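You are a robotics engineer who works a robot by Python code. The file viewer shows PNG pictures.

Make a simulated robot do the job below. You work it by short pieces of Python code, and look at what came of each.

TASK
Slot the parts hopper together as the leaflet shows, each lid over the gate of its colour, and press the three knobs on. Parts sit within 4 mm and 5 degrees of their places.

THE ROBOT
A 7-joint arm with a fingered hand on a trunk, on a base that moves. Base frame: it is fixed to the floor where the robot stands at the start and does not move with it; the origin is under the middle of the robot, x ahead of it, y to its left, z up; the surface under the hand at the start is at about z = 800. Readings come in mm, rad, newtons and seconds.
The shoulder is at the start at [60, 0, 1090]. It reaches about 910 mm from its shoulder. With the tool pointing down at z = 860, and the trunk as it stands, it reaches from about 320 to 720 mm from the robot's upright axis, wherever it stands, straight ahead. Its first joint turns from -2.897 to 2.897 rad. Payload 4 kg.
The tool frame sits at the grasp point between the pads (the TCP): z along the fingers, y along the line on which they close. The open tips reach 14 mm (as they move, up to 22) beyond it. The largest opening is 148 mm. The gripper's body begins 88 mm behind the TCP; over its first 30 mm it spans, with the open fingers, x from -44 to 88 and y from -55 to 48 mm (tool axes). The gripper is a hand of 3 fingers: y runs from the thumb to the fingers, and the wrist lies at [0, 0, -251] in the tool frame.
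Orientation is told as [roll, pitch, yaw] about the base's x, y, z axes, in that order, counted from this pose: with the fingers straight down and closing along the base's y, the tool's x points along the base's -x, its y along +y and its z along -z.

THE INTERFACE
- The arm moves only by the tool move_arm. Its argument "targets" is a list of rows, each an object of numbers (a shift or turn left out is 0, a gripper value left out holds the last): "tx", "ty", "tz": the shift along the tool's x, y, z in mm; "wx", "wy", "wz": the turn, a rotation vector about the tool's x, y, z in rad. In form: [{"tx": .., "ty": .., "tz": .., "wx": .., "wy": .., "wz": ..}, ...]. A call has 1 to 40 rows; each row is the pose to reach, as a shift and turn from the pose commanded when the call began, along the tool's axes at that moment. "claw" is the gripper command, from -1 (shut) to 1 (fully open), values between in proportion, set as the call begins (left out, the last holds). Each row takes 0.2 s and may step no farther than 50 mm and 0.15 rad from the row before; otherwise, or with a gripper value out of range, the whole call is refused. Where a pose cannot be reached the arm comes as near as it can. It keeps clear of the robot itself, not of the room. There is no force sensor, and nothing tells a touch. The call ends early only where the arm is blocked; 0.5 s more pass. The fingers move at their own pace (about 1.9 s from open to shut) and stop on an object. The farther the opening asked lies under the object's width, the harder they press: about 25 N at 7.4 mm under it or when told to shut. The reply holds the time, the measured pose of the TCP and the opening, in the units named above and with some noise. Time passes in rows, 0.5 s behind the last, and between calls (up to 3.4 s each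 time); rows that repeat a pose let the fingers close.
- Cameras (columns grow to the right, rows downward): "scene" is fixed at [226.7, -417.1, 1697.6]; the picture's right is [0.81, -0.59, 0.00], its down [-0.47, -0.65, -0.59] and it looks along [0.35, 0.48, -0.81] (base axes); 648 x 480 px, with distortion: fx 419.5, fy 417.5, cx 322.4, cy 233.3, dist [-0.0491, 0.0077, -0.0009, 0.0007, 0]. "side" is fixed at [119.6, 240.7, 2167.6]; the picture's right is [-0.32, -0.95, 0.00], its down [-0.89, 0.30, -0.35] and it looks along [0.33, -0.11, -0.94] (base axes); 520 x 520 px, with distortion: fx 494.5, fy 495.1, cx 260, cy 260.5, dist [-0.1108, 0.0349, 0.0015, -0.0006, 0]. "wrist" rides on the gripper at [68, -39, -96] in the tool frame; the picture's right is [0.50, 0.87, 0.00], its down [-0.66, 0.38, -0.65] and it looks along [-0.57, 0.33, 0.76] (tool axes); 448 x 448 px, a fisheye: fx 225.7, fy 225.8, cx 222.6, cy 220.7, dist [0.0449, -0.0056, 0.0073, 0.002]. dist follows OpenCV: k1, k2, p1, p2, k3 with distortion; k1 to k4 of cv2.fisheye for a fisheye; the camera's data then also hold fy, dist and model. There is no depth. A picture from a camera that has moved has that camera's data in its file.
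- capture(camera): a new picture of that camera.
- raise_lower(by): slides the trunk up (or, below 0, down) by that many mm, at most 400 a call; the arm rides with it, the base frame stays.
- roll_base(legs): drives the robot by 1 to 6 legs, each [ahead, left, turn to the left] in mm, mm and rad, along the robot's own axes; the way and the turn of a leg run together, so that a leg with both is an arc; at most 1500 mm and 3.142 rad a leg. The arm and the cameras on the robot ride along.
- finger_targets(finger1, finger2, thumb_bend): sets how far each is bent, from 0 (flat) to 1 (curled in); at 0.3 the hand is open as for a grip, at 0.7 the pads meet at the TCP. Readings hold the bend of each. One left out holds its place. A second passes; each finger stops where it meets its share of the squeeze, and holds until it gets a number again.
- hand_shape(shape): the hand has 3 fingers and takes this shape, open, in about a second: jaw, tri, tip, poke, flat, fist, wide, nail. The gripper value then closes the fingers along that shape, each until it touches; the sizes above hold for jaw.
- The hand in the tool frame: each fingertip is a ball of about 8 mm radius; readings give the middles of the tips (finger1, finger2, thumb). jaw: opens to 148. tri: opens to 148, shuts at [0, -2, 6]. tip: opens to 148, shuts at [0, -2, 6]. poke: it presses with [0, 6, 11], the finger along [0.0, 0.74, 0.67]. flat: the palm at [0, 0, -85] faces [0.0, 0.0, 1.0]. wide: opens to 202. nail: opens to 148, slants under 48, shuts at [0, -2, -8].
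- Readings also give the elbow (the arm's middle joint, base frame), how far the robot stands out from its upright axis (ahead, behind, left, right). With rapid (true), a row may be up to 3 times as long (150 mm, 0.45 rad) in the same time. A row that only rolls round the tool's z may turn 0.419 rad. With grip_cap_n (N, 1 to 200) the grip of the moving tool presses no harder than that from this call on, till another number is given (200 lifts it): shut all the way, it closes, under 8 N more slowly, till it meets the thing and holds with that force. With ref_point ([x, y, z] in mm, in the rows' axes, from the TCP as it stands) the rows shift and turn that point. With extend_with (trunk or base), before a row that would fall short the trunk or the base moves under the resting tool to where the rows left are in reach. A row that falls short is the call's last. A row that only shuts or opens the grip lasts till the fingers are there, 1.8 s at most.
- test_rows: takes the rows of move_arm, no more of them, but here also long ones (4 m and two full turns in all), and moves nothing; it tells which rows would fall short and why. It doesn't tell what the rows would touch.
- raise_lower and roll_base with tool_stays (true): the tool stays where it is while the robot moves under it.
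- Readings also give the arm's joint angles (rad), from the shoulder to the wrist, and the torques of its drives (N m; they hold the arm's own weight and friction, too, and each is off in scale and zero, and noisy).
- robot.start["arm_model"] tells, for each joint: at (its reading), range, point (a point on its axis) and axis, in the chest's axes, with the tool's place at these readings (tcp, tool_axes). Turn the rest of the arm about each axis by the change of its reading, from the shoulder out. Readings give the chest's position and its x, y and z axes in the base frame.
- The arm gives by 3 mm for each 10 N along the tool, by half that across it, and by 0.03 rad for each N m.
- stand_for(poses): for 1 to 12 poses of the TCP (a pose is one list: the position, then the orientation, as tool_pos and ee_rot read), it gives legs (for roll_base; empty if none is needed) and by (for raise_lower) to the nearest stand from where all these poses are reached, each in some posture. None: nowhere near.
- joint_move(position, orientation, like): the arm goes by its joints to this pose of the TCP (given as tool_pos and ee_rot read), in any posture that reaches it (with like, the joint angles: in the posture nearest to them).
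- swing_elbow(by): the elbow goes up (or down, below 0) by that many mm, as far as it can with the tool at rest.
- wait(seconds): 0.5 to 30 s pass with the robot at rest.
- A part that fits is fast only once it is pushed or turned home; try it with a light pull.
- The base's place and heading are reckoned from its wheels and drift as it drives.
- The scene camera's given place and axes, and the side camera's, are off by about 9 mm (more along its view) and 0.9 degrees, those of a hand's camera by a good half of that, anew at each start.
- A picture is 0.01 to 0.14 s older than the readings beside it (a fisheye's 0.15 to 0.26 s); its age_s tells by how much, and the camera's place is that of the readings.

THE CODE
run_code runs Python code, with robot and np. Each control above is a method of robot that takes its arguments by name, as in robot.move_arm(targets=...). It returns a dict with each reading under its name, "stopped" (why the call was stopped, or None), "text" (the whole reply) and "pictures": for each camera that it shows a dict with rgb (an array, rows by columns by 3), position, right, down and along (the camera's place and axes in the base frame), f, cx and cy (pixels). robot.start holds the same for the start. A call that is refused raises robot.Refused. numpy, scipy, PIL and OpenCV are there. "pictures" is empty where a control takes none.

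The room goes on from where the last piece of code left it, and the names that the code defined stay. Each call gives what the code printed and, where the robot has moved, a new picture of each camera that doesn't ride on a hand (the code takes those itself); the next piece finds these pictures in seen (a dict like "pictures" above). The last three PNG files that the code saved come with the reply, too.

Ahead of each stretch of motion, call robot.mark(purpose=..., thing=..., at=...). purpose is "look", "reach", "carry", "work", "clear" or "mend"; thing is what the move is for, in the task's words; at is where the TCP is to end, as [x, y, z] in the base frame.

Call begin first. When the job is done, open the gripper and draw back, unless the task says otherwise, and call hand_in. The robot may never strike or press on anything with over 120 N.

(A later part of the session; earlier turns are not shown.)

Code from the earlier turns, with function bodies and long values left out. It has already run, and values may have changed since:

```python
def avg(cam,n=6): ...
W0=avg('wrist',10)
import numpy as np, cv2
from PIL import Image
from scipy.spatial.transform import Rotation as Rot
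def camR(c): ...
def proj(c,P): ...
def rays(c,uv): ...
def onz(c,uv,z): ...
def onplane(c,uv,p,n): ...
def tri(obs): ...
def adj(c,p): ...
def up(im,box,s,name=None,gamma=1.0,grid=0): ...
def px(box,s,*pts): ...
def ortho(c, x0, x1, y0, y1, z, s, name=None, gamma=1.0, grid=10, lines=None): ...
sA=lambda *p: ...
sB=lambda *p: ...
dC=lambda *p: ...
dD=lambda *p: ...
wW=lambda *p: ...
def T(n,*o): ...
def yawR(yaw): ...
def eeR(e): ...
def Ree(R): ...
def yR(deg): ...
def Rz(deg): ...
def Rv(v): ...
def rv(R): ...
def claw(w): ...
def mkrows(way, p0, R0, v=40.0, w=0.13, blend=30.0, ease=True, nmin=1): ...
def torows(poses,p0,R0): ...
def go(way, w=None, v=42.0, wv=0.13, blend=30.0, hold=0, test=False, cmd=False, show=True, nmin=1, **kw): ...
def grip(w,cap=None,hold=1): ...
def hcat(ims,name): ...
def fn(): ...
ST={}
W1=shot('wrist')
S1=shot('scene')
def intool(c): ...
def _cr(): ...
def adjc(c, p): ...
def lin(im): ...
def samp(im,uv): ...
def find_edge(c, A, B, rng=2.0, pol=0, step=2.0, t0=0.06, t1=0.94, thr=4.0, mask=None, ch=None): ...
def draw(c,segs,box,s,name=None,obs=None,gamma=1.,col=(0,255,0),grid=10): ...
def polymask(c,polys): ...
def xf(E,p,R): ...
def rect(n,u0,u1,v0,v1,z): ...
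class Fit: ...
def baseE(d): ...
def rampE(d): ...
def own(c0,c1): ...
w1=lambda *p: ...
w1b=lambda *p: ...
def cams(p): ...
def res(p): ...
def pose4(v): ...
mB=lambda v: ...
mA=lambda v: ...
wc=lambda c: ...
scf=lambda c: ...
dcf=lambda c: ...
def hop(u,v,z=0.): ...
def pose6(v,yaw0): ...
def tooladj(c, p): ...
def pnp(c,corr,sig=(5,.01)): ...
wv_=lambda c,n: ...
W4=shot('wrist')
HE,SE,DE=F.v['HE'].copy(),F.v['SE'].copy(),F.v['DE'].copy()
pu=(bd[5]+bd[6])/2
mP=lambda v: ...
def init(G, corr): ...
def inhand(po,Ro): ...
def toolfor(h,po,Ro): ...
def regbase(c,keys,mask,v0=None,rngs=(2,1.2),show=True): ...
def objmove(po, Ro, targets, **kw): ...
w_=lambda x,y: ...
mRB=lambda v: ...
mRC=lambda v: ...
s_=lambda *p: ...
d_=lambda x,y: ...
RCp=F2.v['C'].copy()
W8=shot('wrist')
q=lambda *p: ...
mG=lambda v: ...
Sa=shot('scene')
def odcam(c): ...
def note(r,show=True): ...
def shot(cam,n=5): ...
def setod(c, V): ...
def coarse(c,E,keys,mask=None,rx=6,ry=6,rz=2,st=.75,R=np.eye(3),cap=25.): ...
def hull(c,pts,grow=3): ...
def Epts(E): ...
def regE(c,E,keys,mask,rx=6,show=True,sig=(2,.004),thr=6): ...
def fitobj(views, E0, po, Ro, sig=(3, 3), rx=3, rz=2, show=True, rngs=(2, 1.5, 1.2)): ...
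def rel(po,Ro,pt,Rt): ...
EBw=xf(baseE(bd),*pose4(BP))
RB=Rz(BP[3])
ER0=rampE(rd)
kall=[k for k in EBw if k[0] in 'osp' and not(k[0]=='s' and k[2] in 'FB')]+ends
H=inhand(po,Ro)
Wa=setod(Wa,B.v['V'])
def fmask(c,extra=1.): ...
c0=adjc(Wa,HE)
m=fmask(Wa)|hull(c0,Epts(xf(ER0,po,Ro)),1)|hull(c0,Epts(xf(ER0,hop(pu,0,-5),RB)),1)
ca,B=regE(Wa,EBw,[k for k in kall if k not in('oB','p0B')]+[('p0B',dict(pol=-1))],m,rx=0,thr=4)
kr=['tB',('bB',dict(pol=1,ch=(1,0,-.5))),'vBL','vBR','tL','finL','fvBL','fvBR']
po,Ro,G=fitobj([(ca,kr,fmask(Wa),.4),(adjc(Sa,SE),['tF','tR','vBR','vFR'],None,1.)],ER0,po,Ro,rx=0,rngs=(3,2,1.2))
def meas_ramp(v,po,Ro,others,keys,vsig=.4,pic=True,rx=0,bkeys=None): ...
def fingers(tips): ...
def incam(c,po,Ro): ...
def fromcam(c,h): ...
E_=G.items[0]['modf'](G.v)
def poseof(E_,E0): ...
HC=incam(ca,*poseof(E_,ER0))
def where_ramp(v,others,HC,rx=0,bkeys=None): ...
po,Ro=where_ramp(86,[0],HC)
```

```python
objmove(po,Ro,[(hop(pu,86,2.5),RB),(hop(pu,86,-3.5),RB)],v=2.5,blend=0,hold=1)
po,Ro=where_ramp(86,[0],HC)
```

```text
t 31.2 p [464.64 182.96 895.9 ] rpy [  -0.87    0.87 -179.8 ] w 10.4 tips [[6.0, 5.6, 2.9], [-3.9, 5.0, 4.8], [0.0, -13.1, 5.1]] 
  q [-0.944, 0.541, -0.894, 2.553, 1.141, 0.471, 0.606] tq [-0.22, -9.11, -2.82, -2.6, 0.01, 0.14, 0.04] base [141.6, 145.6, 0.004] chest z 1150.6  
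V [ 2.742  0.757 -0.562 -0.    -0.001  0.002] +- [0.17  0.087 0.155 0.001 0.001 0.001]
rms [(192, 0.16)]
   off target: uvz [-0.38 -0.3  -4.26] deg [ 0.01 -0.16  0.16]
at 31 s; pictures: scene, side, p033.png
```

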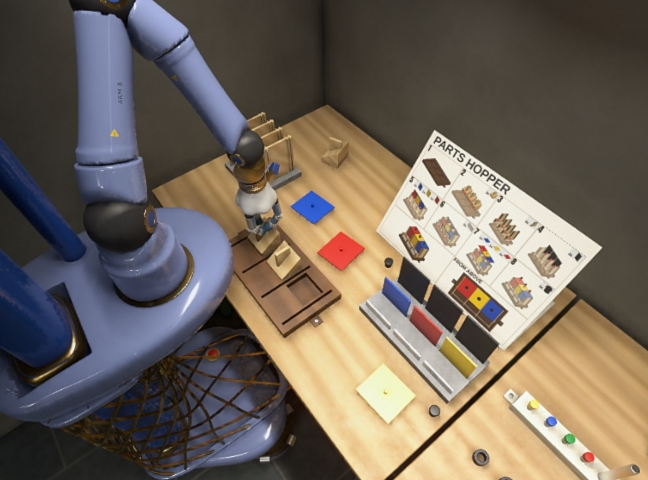

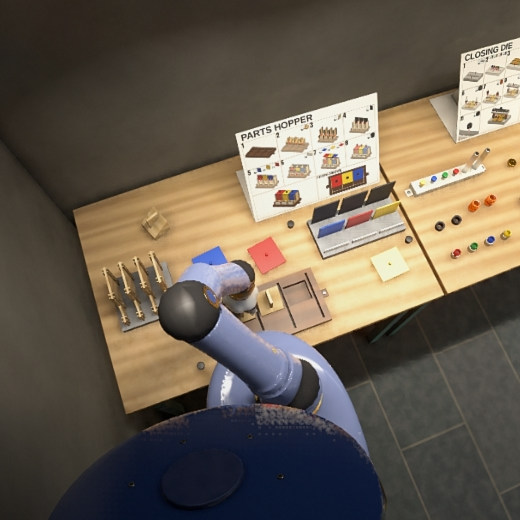

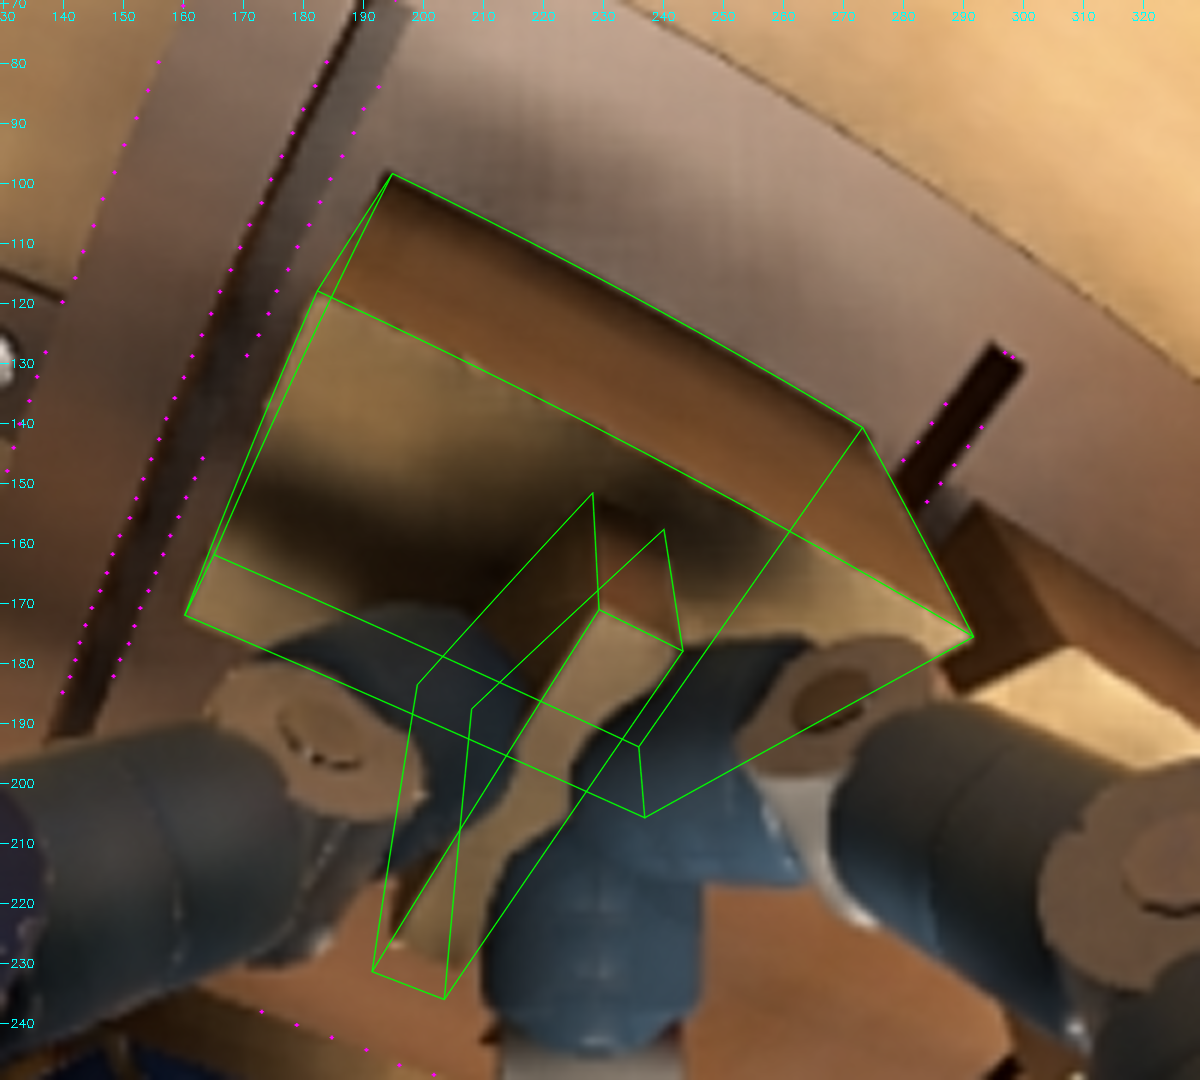

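```python
go([(ST['cp']+[0.2,0.2,-14.3],ST['cR'])],v=5,cmd=True,hold=1)
po,Ro=where_ramp(86,[0],HC)
if abs((po-hop(pu,86))[2]+17.5)<1.2:
    robot.mark(purpose='clear',thing='second ramp',at=[467,184,930])
    grip(25)
    R=yR(RCp[3]); p=np.array([*RCp[:2],925])+R@[-3,3.7,0]
    way=[(ST['p']+[5,0,50],ST['R']),(np.array([720,230,940]),yR(-100)),(p,R)]
    go(way,test=True,blend=25)
```

```text
t 32.6 p [466.13 184.91 882.33] rpy [  -0.86    0.93 -179.69] w 10.5 tips [[6.0, 5.6, 2.9], [-3.9, 5.0, 4.8], [0.0, -13.1, 5.1]] 
  q [-0.88, 0.574, -0.819, 2.55, 1.236, 0.447, 0.52] tq [0.33, -9.51, -2.3, -1.66, 0.07, 0.02, -0.02] base [141.6, 145.6, 0.004] chest z 1150.6  
V [ 1.963 -0.917 -0.168  0.001 -0.     0.001] +- [0.147 0.072 0.141 0.001 0.001 0.001]
rms [(183, 0.15)]
   off target: uvz [  0.38   0.   -17.44] deg [ 0.05 -0.2   0.2 ]
t 34.1 p [465.29 183.55 882.34] rpy [  -0.87    0.92 -179.71] w 24.4 tips [[16.8, 9.9, 5.4], [-18.2, 10.1, 6.0], [0.3, -21.1, 6.1]] 
  q [-0.878, 0.576, -0.815, 2.55, 1.241, 0.447, 0.517] tq [0.3, -10.08, -2.58, -2.16, -0.02, 0.02, 0.01] base [141.6, 145.6, 0.004] chest z 1150.6  
19 every row is in reach
fingertips at the last pose, as now bent (base frame): [[822.0, 365.0, 916.0], [836.0, 333.0, 916.0], [801.0, 337.0, 916.0]]
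at 34 s; pictures: scene, side, p034.png
```

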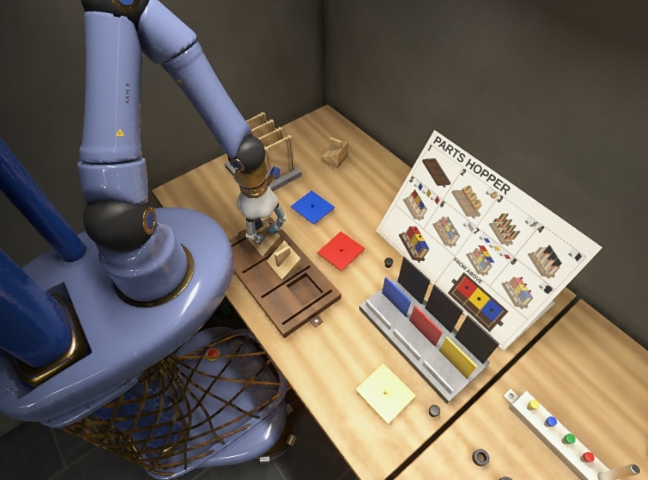

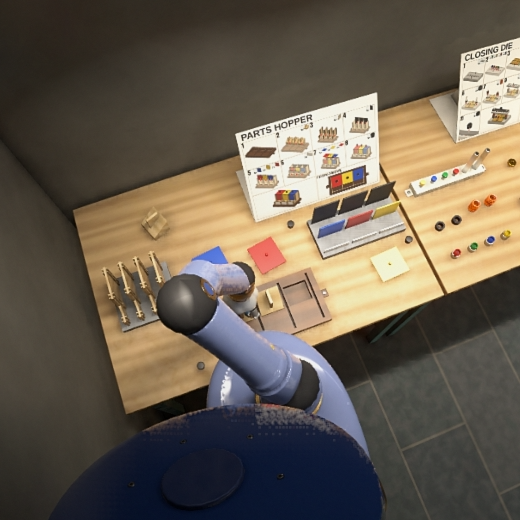

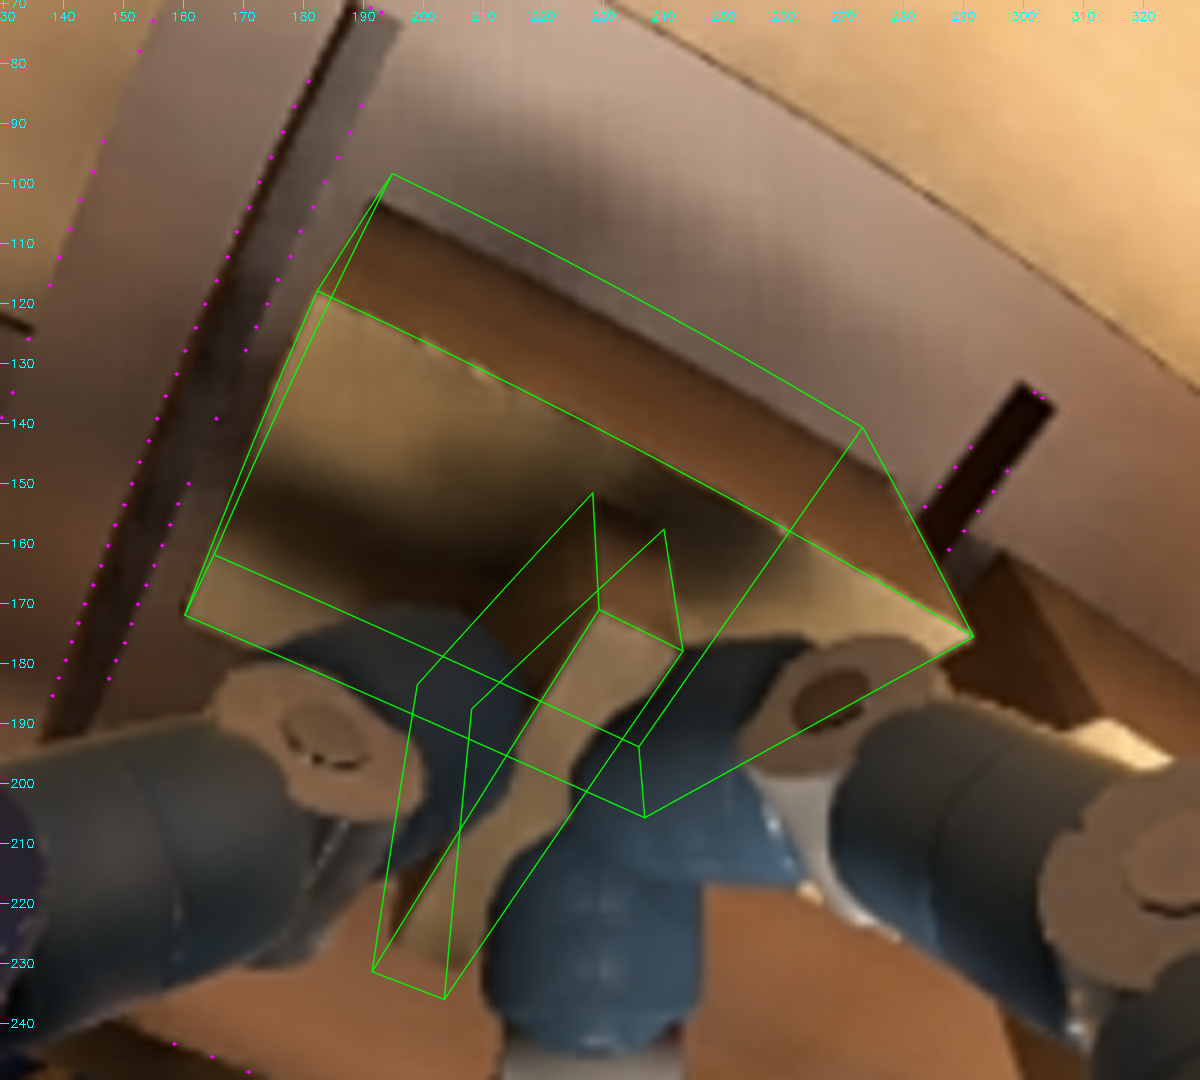

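```python
robot.mark(purpose='reach',thing='third ramp',at=[float(p[0]),float(p[1]),877])
go(way,w=30,blend=25,hold=1)
Wc=shot('wrist'); cc=adjc(Wc,HE)
kl=['tF','bF','tR','tB','finR','frR','fvFR','fvFL','finF','vFR','vFL']
po,Ro,G=fitobj([(cc,kl,fmask(Wc),.4)],ER0,*pose4(RCp),sig=([4,4,1],[.1,.1,3]),rx=5,rz=1); print(po,np.degrees(rv(Ro)))
G.pic([0],(140,60,310,200),7,fn()); up(Wc['rgbf'],(0,0,448,448),3,fn());
```

```text
t 38.2 p [817.74 347.08 923.25] rpy [ -0.44   0.3  -65.96] w 28.4 tips [[19.9, 11.0, 5.9], [-20.4, 11.8, 5.5], [0.1, -23.3, 6.4]] 
  q [-0.463, 1.26, -0.517, 0.634, 0.506, 1.332, -0.265] tq [-0.22, -23.65, -1.97, -6.22, 0.07, 0.1, -0.04] base [141.6, 145.6, 0.004] chest z 1148.2  
P [-2.91   1.503  0.06  -0.039  0.068  0.38 ] +- [0.076 0.083 0.294 0.082 0.096 0.131]
rms [(137, 0.32)]
[812.68 353.76 804.92] [  0.     0.08 -65.34]
at 38 s; pictures: scene, side, p035.png, p036.png
```

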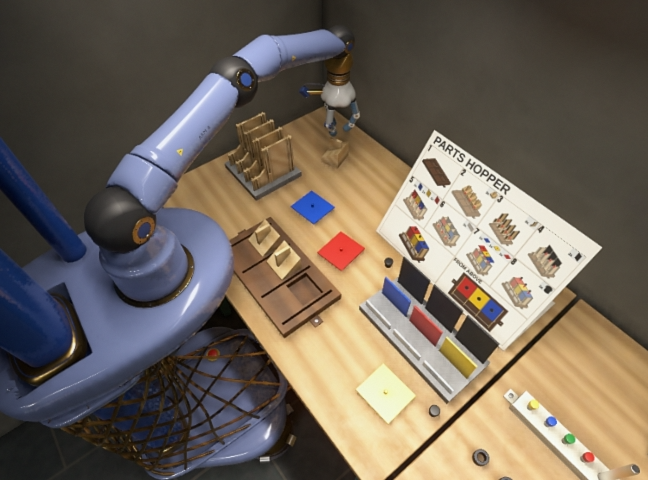

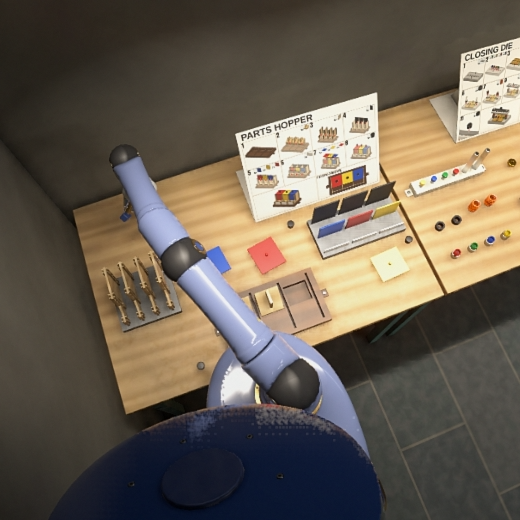

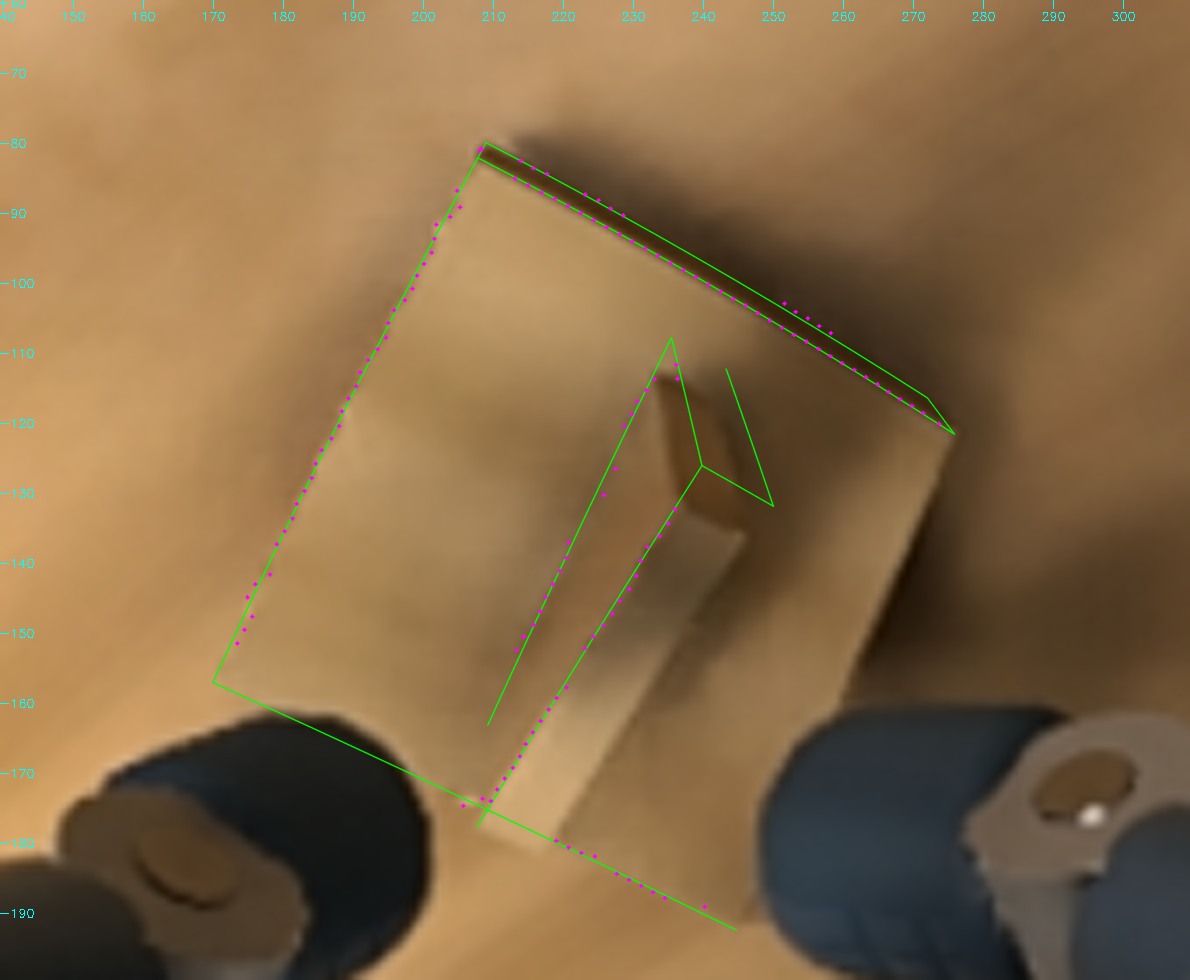

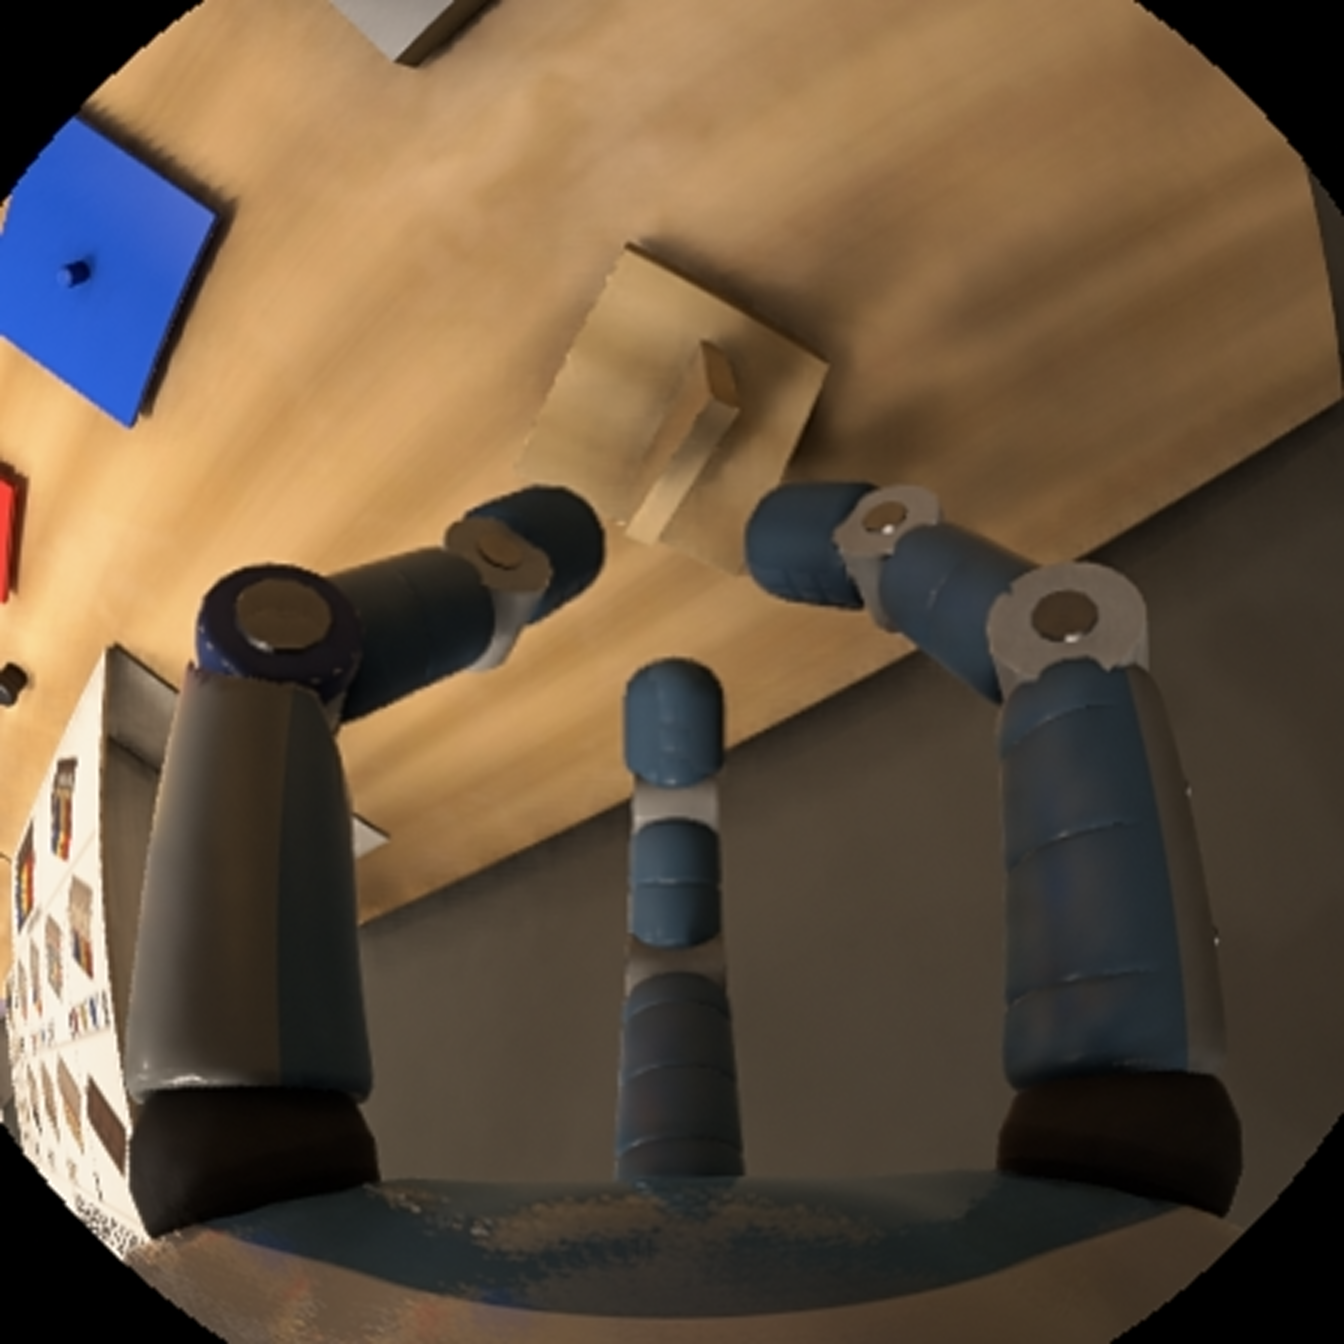

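```python
for k,(a,b) in list(ER0.items()):
    if k[:2] in('fi','fv','fr'):
        f=lambda p:(-17.3,p[1],p[2]+(3 if p[2]<70 else 0)) if p[0]<0 else p
        ER0[k]=(f(a),f(b))
yw=np.degrees(rv(Ro))[2]; R=yR(yw); p=po+[0,0,72]+R@[-3,3.7,0]
go([(p+[0,0,20],R),(p,R)],v=25,blend=8)
grip(0)
H=inhand(po,Rz(yw)); print(H[0])
pt_,Rt_=toolfor(H,hop(pu,-86,11),RB)
robot.mark(purpose='carry',thing='third ramp',at=[float(pt_[0]),float(pt_[1]),883])
way=[(ST['p']+[-5,-10,50],ST['R']),(np.array([730,210,930]),yR(-45)),(pt_+[90,5,22],Rt_),(pt_+[0,0,12],Rt_),(pt_,Rt_)]
go(way,blend=20,hold=2)
Wa=shot('wrist'); Sa=shot('scene')
po,Ro=ST['p']+ST['R']@H[0],ST['R']@H[1]; c0=adjc(Wa,HE)
m=fmask(Wa)|hull(c0,Epts(xf(ER0,po,Ro)),2)|hull(c0,Epts(xf(ER0,hop(pu,0,-5),RB)),1)|hull(c0,Epts(xf(ER0,hop(pu,86,-5),RB)),1)
kb=[k for k in kall if k not in('oF','p0F','p1F','p2F')]
ca,B=regE(Wa,EBw,kb,m,rx=4,thr=4); B.rep(0)
kl=['tF',('bF',dict(pol=-1,ch=(1,0,-.5))),'tR','tB','finR','fvFR','fvFL','vFR','vFL','tL']
V=B.v['V']; po=po+V[:3]
po,Ro,G=fitobj([(ca,kl,fmask(Wa),.4),(adjc(Sa,SE),['tF','tR','vBR','vFR'],None,1.)],ER0,po,Ro,rx=2); G.rep(0); rel(po,Ro,hop(pu,-86),RB)
hcat([G.pic([0],(150,70,310,240),6),B.pic([0],(100,0,440,300),3)],fn())
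```

```text
t 39.2 p [819.65 352.13 875.64] rpy [  0.15   0.14 -65.32] w 28.4 tips [[19.9, 11.0, 5.9], [-20.4, 11.8, 5.5], [0.1, -23.3, 6.4]] 
  q [-0.469, 1.323, -0.496, 0.651, 0.51, 1.241, -0.269] tq [0.45, -22.65, -2.31, -6.0, 0.03, -0.05, 0.02] base [141.6, 145.6, 0.004] chest z 1148.2  
t 40.9 p [819.96 352.2  875.58] rpy [  0.21   0.14 -65.31] w 9.4 tips [[5.9, 2.1, 5.2], [-4.4, 2.0, 4.4], [-0.1, -15.5, 5.6]] 
  q [-0.469, 1.323, -0.494, 0.651, 0.51, 1.239, -0.271] tq [0.11, -23.34, -2.37, -6.22, 0.02, 0.09, 0.02] base [141.6, 145.6, 0.004] chest z 1148.2  
[ 4.29 -6.22 70.65]
t 44.8 p [474.63  25.09 911.42] rpy [ 0.08 -0.06  1.72] w 9.8 tips [[5.1, 2.3, 5.2], [-4.4, 2.0, 4.4], [-0.3, -14.1, 4.6]] 
  q [0.171, 0.367, -0.281, 2.431, 0.288, 0.37, -2.304] tq [-0.1, -10.63, -1.06, -3.85, -0.01, 0.06, 0.09] base [141.6, 145.6, 0.004] chest z 1148.7  
V [ 1.931  0.106  1.118 -0.    -0.     0.001] +- [0.276 0.078 0.148 0.001 0.002 0.001]
rms [(256, 0.14)]
oL(20) -0.00; oB(2) 0.12; oR(33) -0.00; s0L(18) -0.10; s0R(18) -0.11; s1L(18) -0.09; s1R(18) -0.11; s2L(19) -0.09; s2R(18) -0.01; s3L(40) 0.10; s3R(40) 0.10; p2R(4) -0.81; s0F(2) 0.16; s1F(2) 0.11; s2F(2) -0.04; s3B(2) 0.11
P [ 2.44  -1.052  1.025  0.096  0.363 -0.181] +- [0.157 0.116 0.174 0.171 0.337 0.142]
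rms [(130, 0.16), (29, 0.15)]
tF(40) -0.00; tR(37) -0.00; tB(2) -0.62; finR(6) -0.04; fvFR(15) 0.38; fvFL(11) -0.30; vFL(2) 0.45; tL(17) 0.02
   off target: uvz [ 4.39  1.24 14.71] deg [-0.04  0.17 -0.1 ]
at 45 s; pictures: scene, side, p037.png
```

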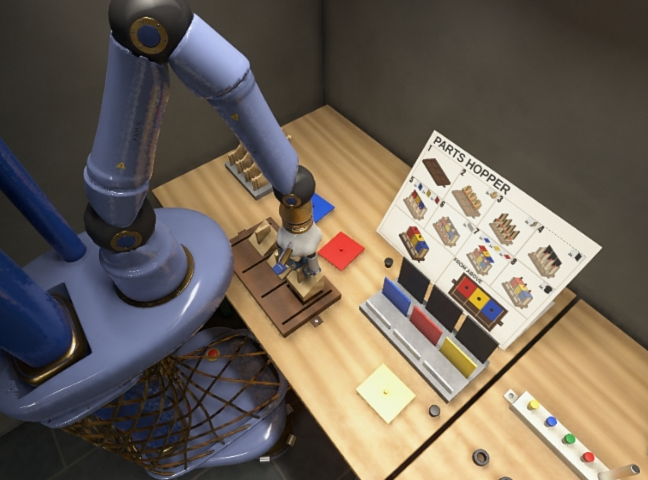

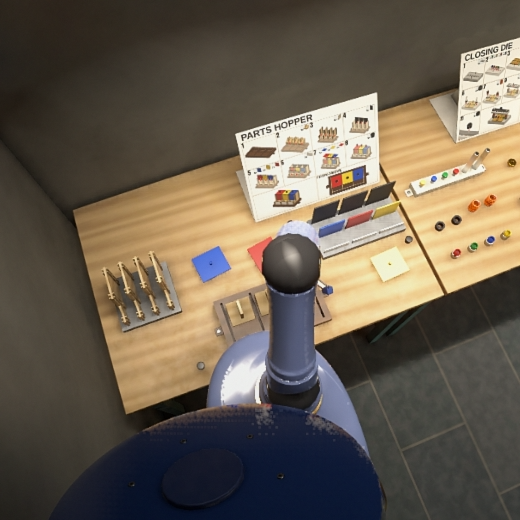

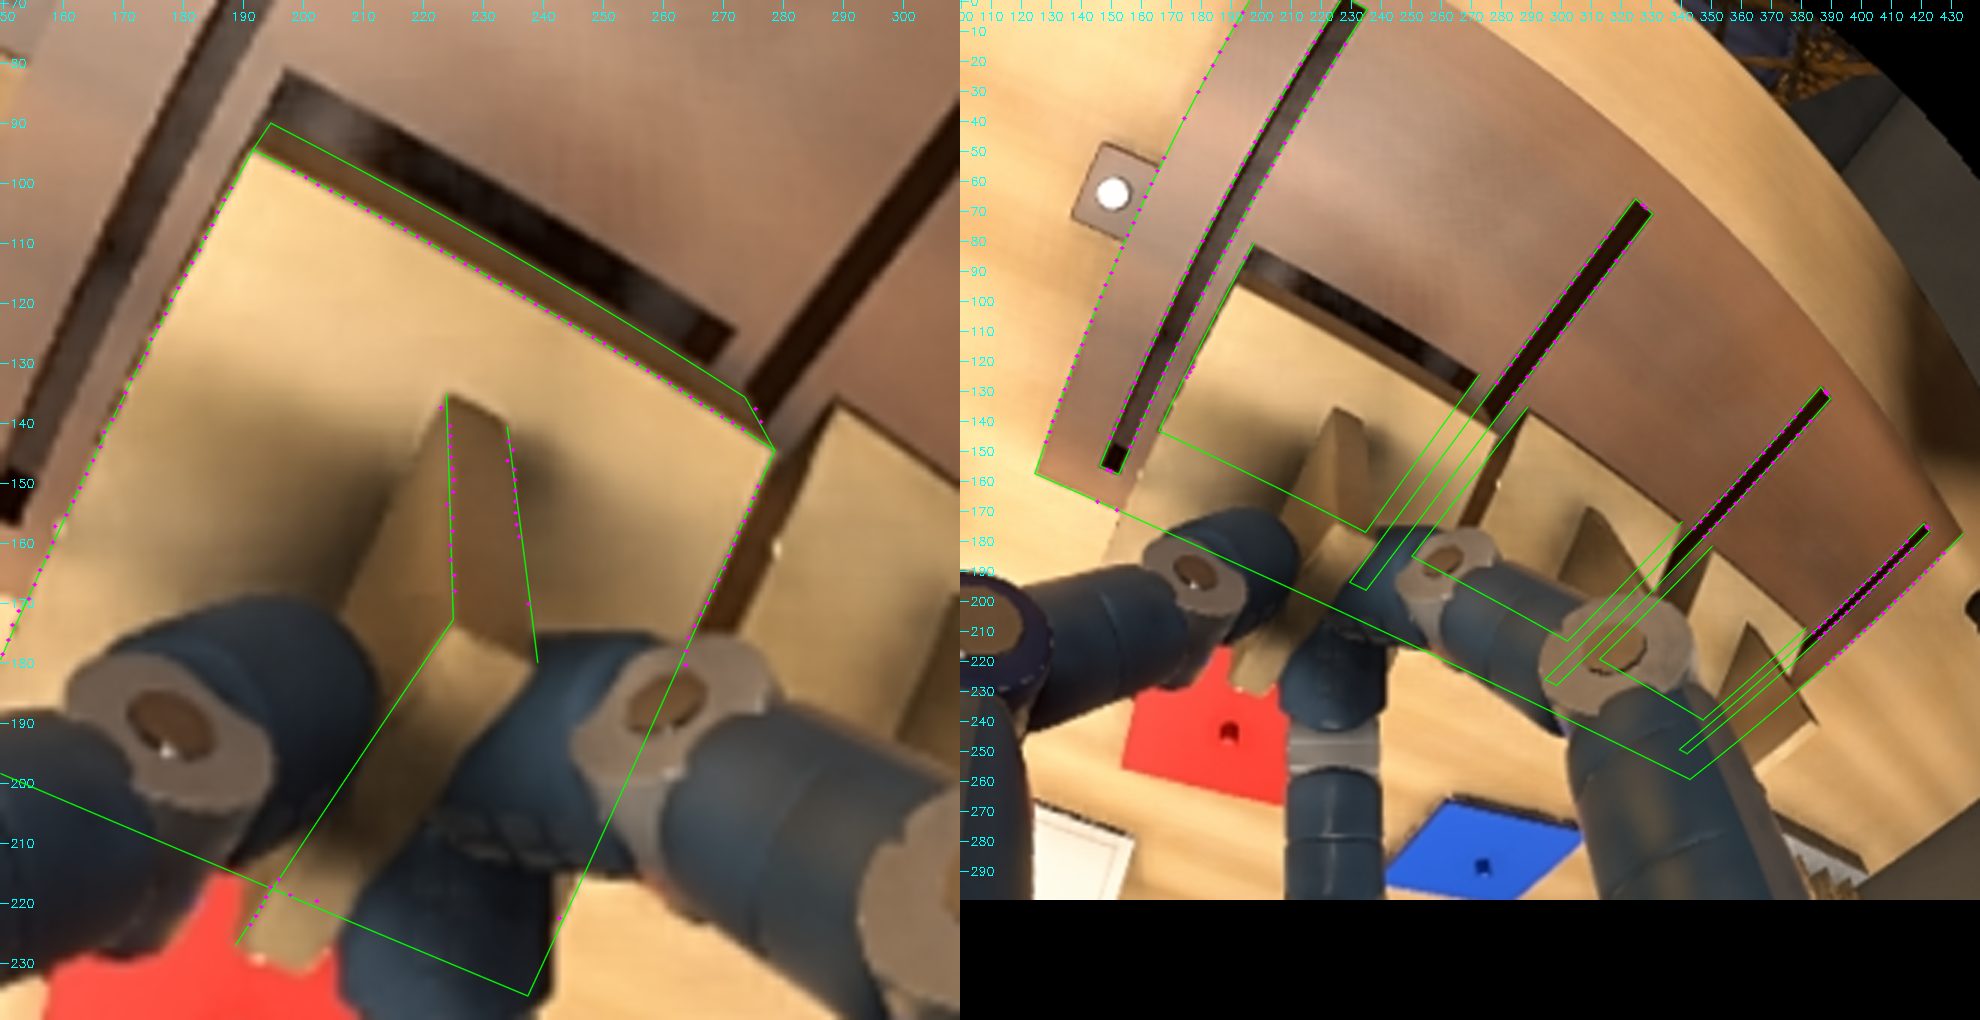

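```python
kl[1]=('bF',dict(ch=(1,0,-1),rng=1.5))
po,Ro,G=fitobj([(ca,kl,fmask(Wa),.4),(adjc(Sa,SE),['tF','tR','vBR','vFR'],None,1.)],ER0,po,Ro,rx=0); G.rep(0); rel(po,Ro,hop(pu,-86),RB)
HC=incam(ca,po,Ro)
objmove(po,Ro,[(hop(pu,-86,2.5),RB)],v=6,hold=2)
po,Ro=where_ramp(-86,[0,86],HC,bkeys=kb+[],rx=3)
```

```text
P [-0.719 -0.351  0.029 -0.6    1.482 -0.237] +- [0.072 0.097 0.18  0.133 0.167 0.103]
rms [(167, 0.28), (29, 0.28)]
tF(40) -0.19; bF(40) 0.10; tR(37) 0.03; tB(1) -0.45; finR(6) 0.34; fvFR(14) 0.46; fvFL(11) 0.02; vFL(2) 0.04; tL(16) 0.01
   off target: uvz [ 3.67  0.89 14.74] deg [-0.64  1.65 -0.34]
t 46.5 p [467.08  22.41 898.86] rpy [ 0.71 -1.47  2.05] w 9.8 tips [[5.1, 2.3, 5.2], [-4.4, 2.0, 4.4], [-0.3, -14.1, 4.6]] 
  q [0.276, 0.391, -0.201, 2.463, 0.347, 0.295, -2.403] tq [0.19, -10.77, -0.77, -3.08, 0.03, 0.1, 0.0] base [141.6, 145.6, 0.004] chest z 1148.7  
V [ 3.057  0.814  0.3   -0.002  0.001  0.004] +- [0.237 0.062 0.124 0.001 0.002 0.001]
rms [(255, 0.15)]
   off target: uvz [-1.13 -0.25  1.26] deg [-0.09  0.32  0.19]
at 46 s; pictures: scene, side, p038.png
```

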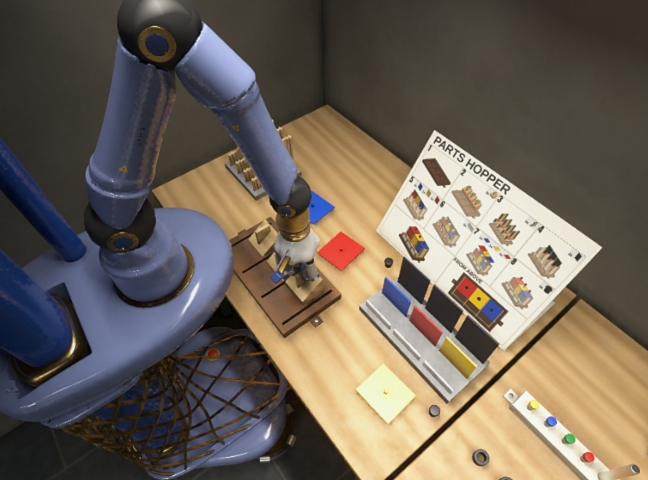

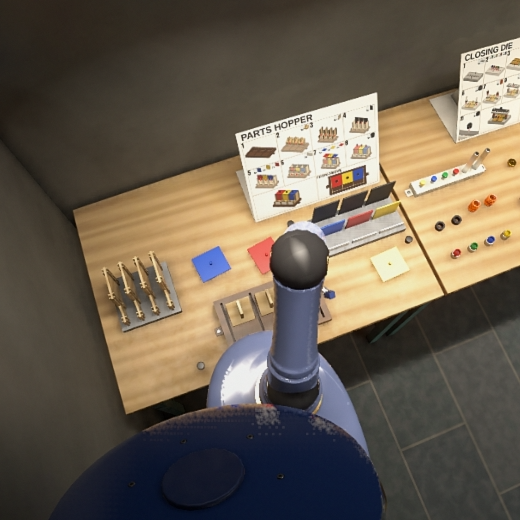

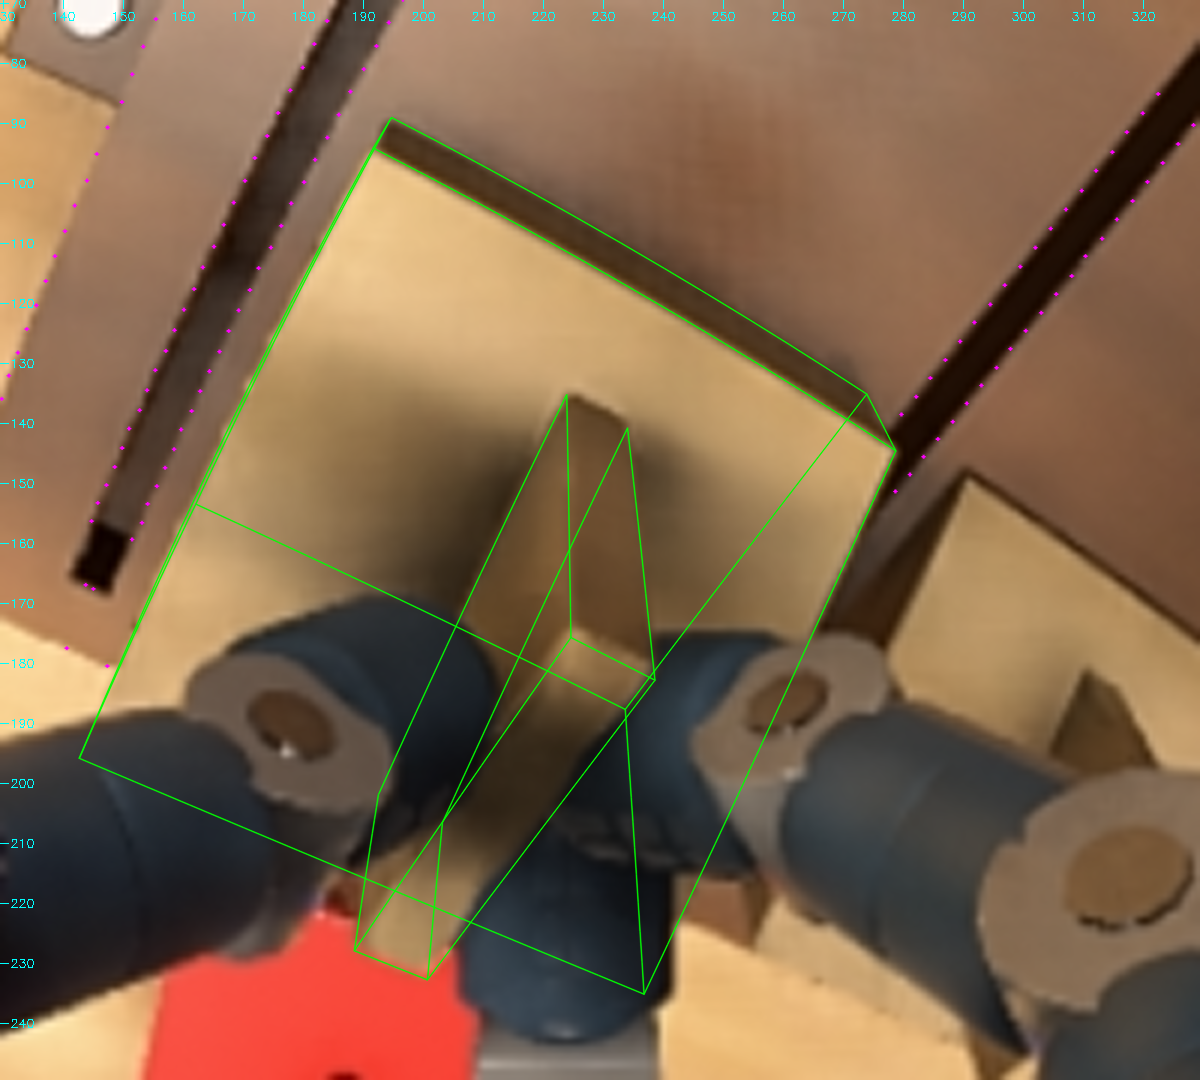

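```python
objmove(po,Ro,[(hop(pu,-86,1.3),RB),(hop(pu,-86,-3.5),RB)],v=1.6,blend=0,hold=1)
po,Ro=where_ramp(-86,[0,86],HC,bkeys=kb,rx=3)
```

```text
t 47.9 p [468.16  23.23 894.76] rpy [ 0.79 -2.15  1.67] w 9.7 tips [[5.1, 2.3, 5.2], [-4.4, 2.0, 4.4], [-0.3, -14.1, 4.6]] 
  q [0.307, 0.405, -0.169, 2.466, 0.374, 0.267, -2.424] tq [-0.08, -11.73, -0.55, -2.83, 0.06, 0.01, 0.05] base [141.6, 145.6, 0.004] chest z 1148.7  
V [ 3.619  0.36  -0.838 -0.001  0.002  0.002] +- [0.219 0.057 0.119 0.001 0.002 0.001]
rms [(260, 0.15)]
   off target: uvz [ 1.25  0.24 -4.  ] deg [ 0.04 -0.32 -0.31]
at 48 s; pictures: scene, side, p039.png
```

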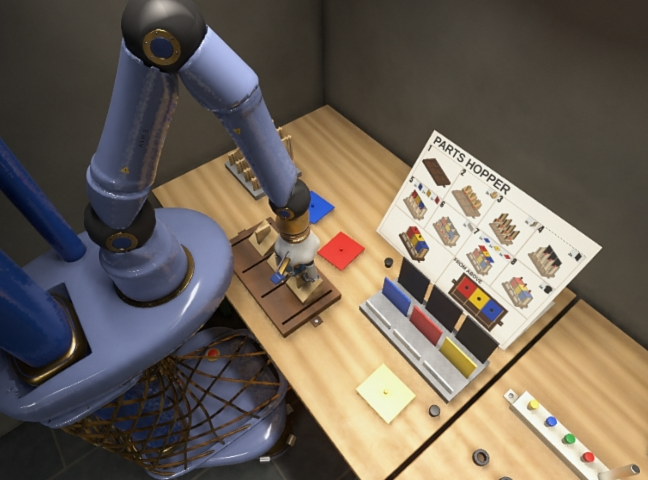

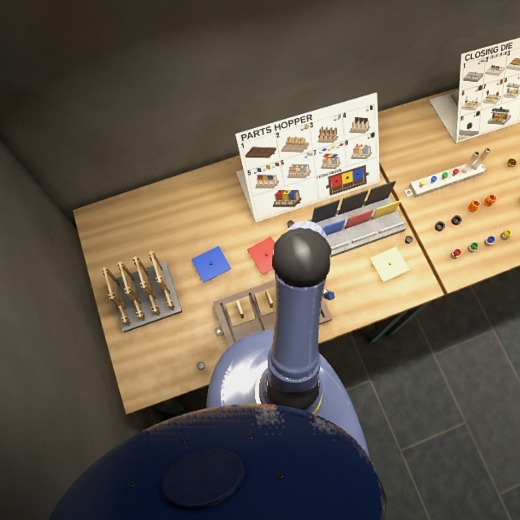

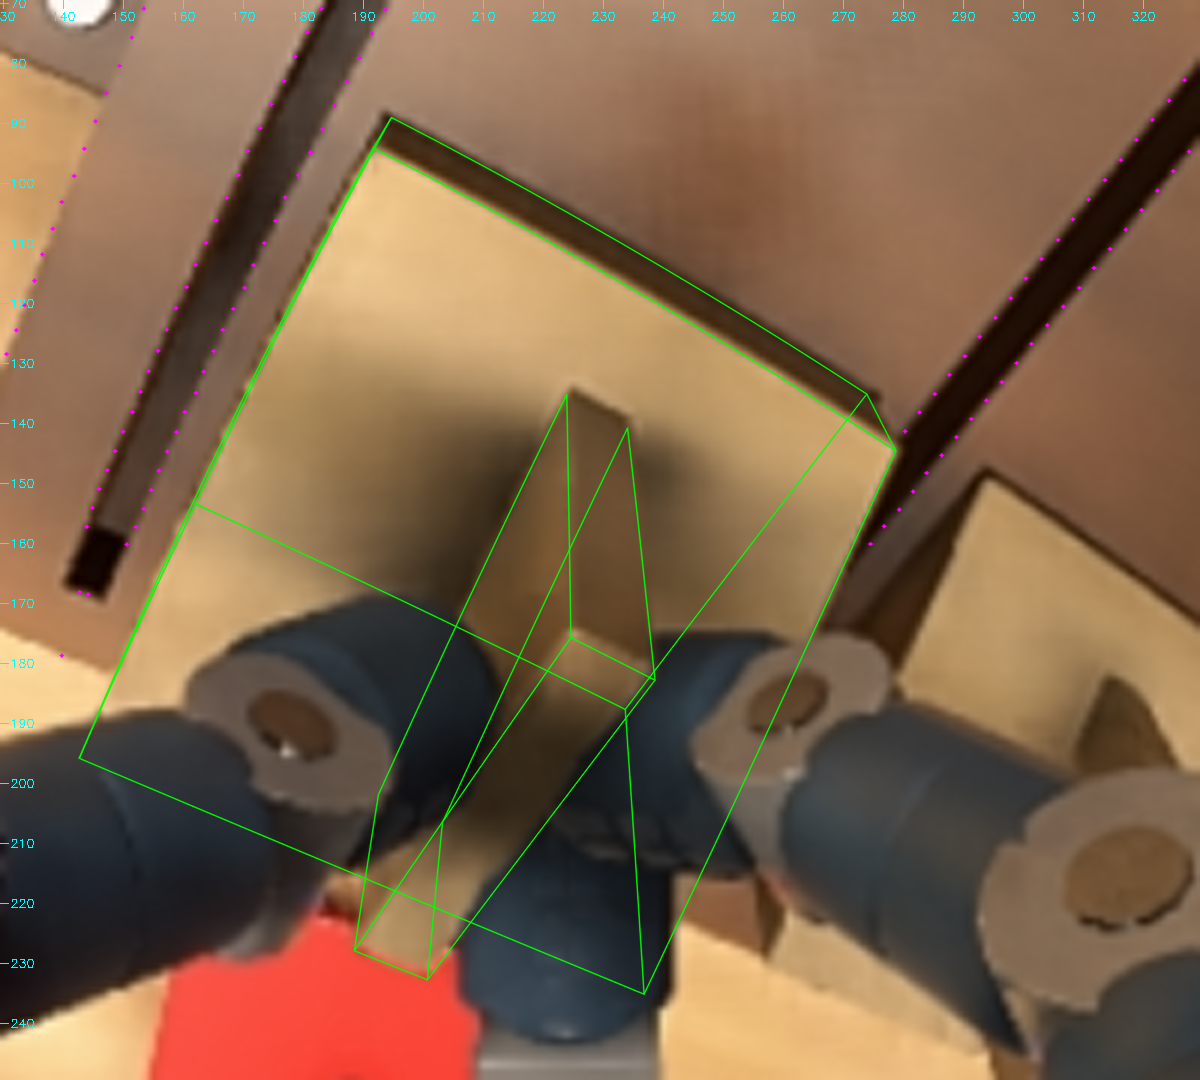

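```python
go([(ST['cp']+[-0.7,0,-14.6],ST['cR'])],v=5,cmd=True,hold=1)
po,Ro=where_ramp(-86,[0,86],HC,bkeys=kb,rx=3)
S10=shot('scene',10); D10=shot('side',10)
hcat([up(W8['rgbf'],(0,0,175,175),8,grid=10)],fn())
hcat([up(D10['rgbf'],(95,240,190,340),10,grid=10),up(S1['rgbf'],(222,105,305,200),11,grid=10)],fn())
```

```text
t 49.3 p [468.14  22.85 881.38] rpy [ 0.59 -2.19  1.55] w 9.8 tips [[5.1, 2.3, 5.2], [-4.4, 2.0, 4.4], [-0.3, -14.1, 4.6]] 
  q [0.351, 0.449, -0.124, 2.468, 0.396, 0.216, -2.449] tq [0.58, -9.53, -0.34, -2.32, 0.02, -0.1, -0.04] base [141.6, 145.6, 0.004] chest z 1149.3  
V [ 2.729  0.504 -0.631  0.001  0.001  0.003] +- [0.189 0.046 0.102 0.001 0.002 0.001]
rms [(264, 0.15)]
   off target: uvz [  0.44  -0.07 -17.16] deg [-0.04 -0.42 -0.39]
at 49 s; pictures: scene, side, p040.png, p041.png, p042.png
```

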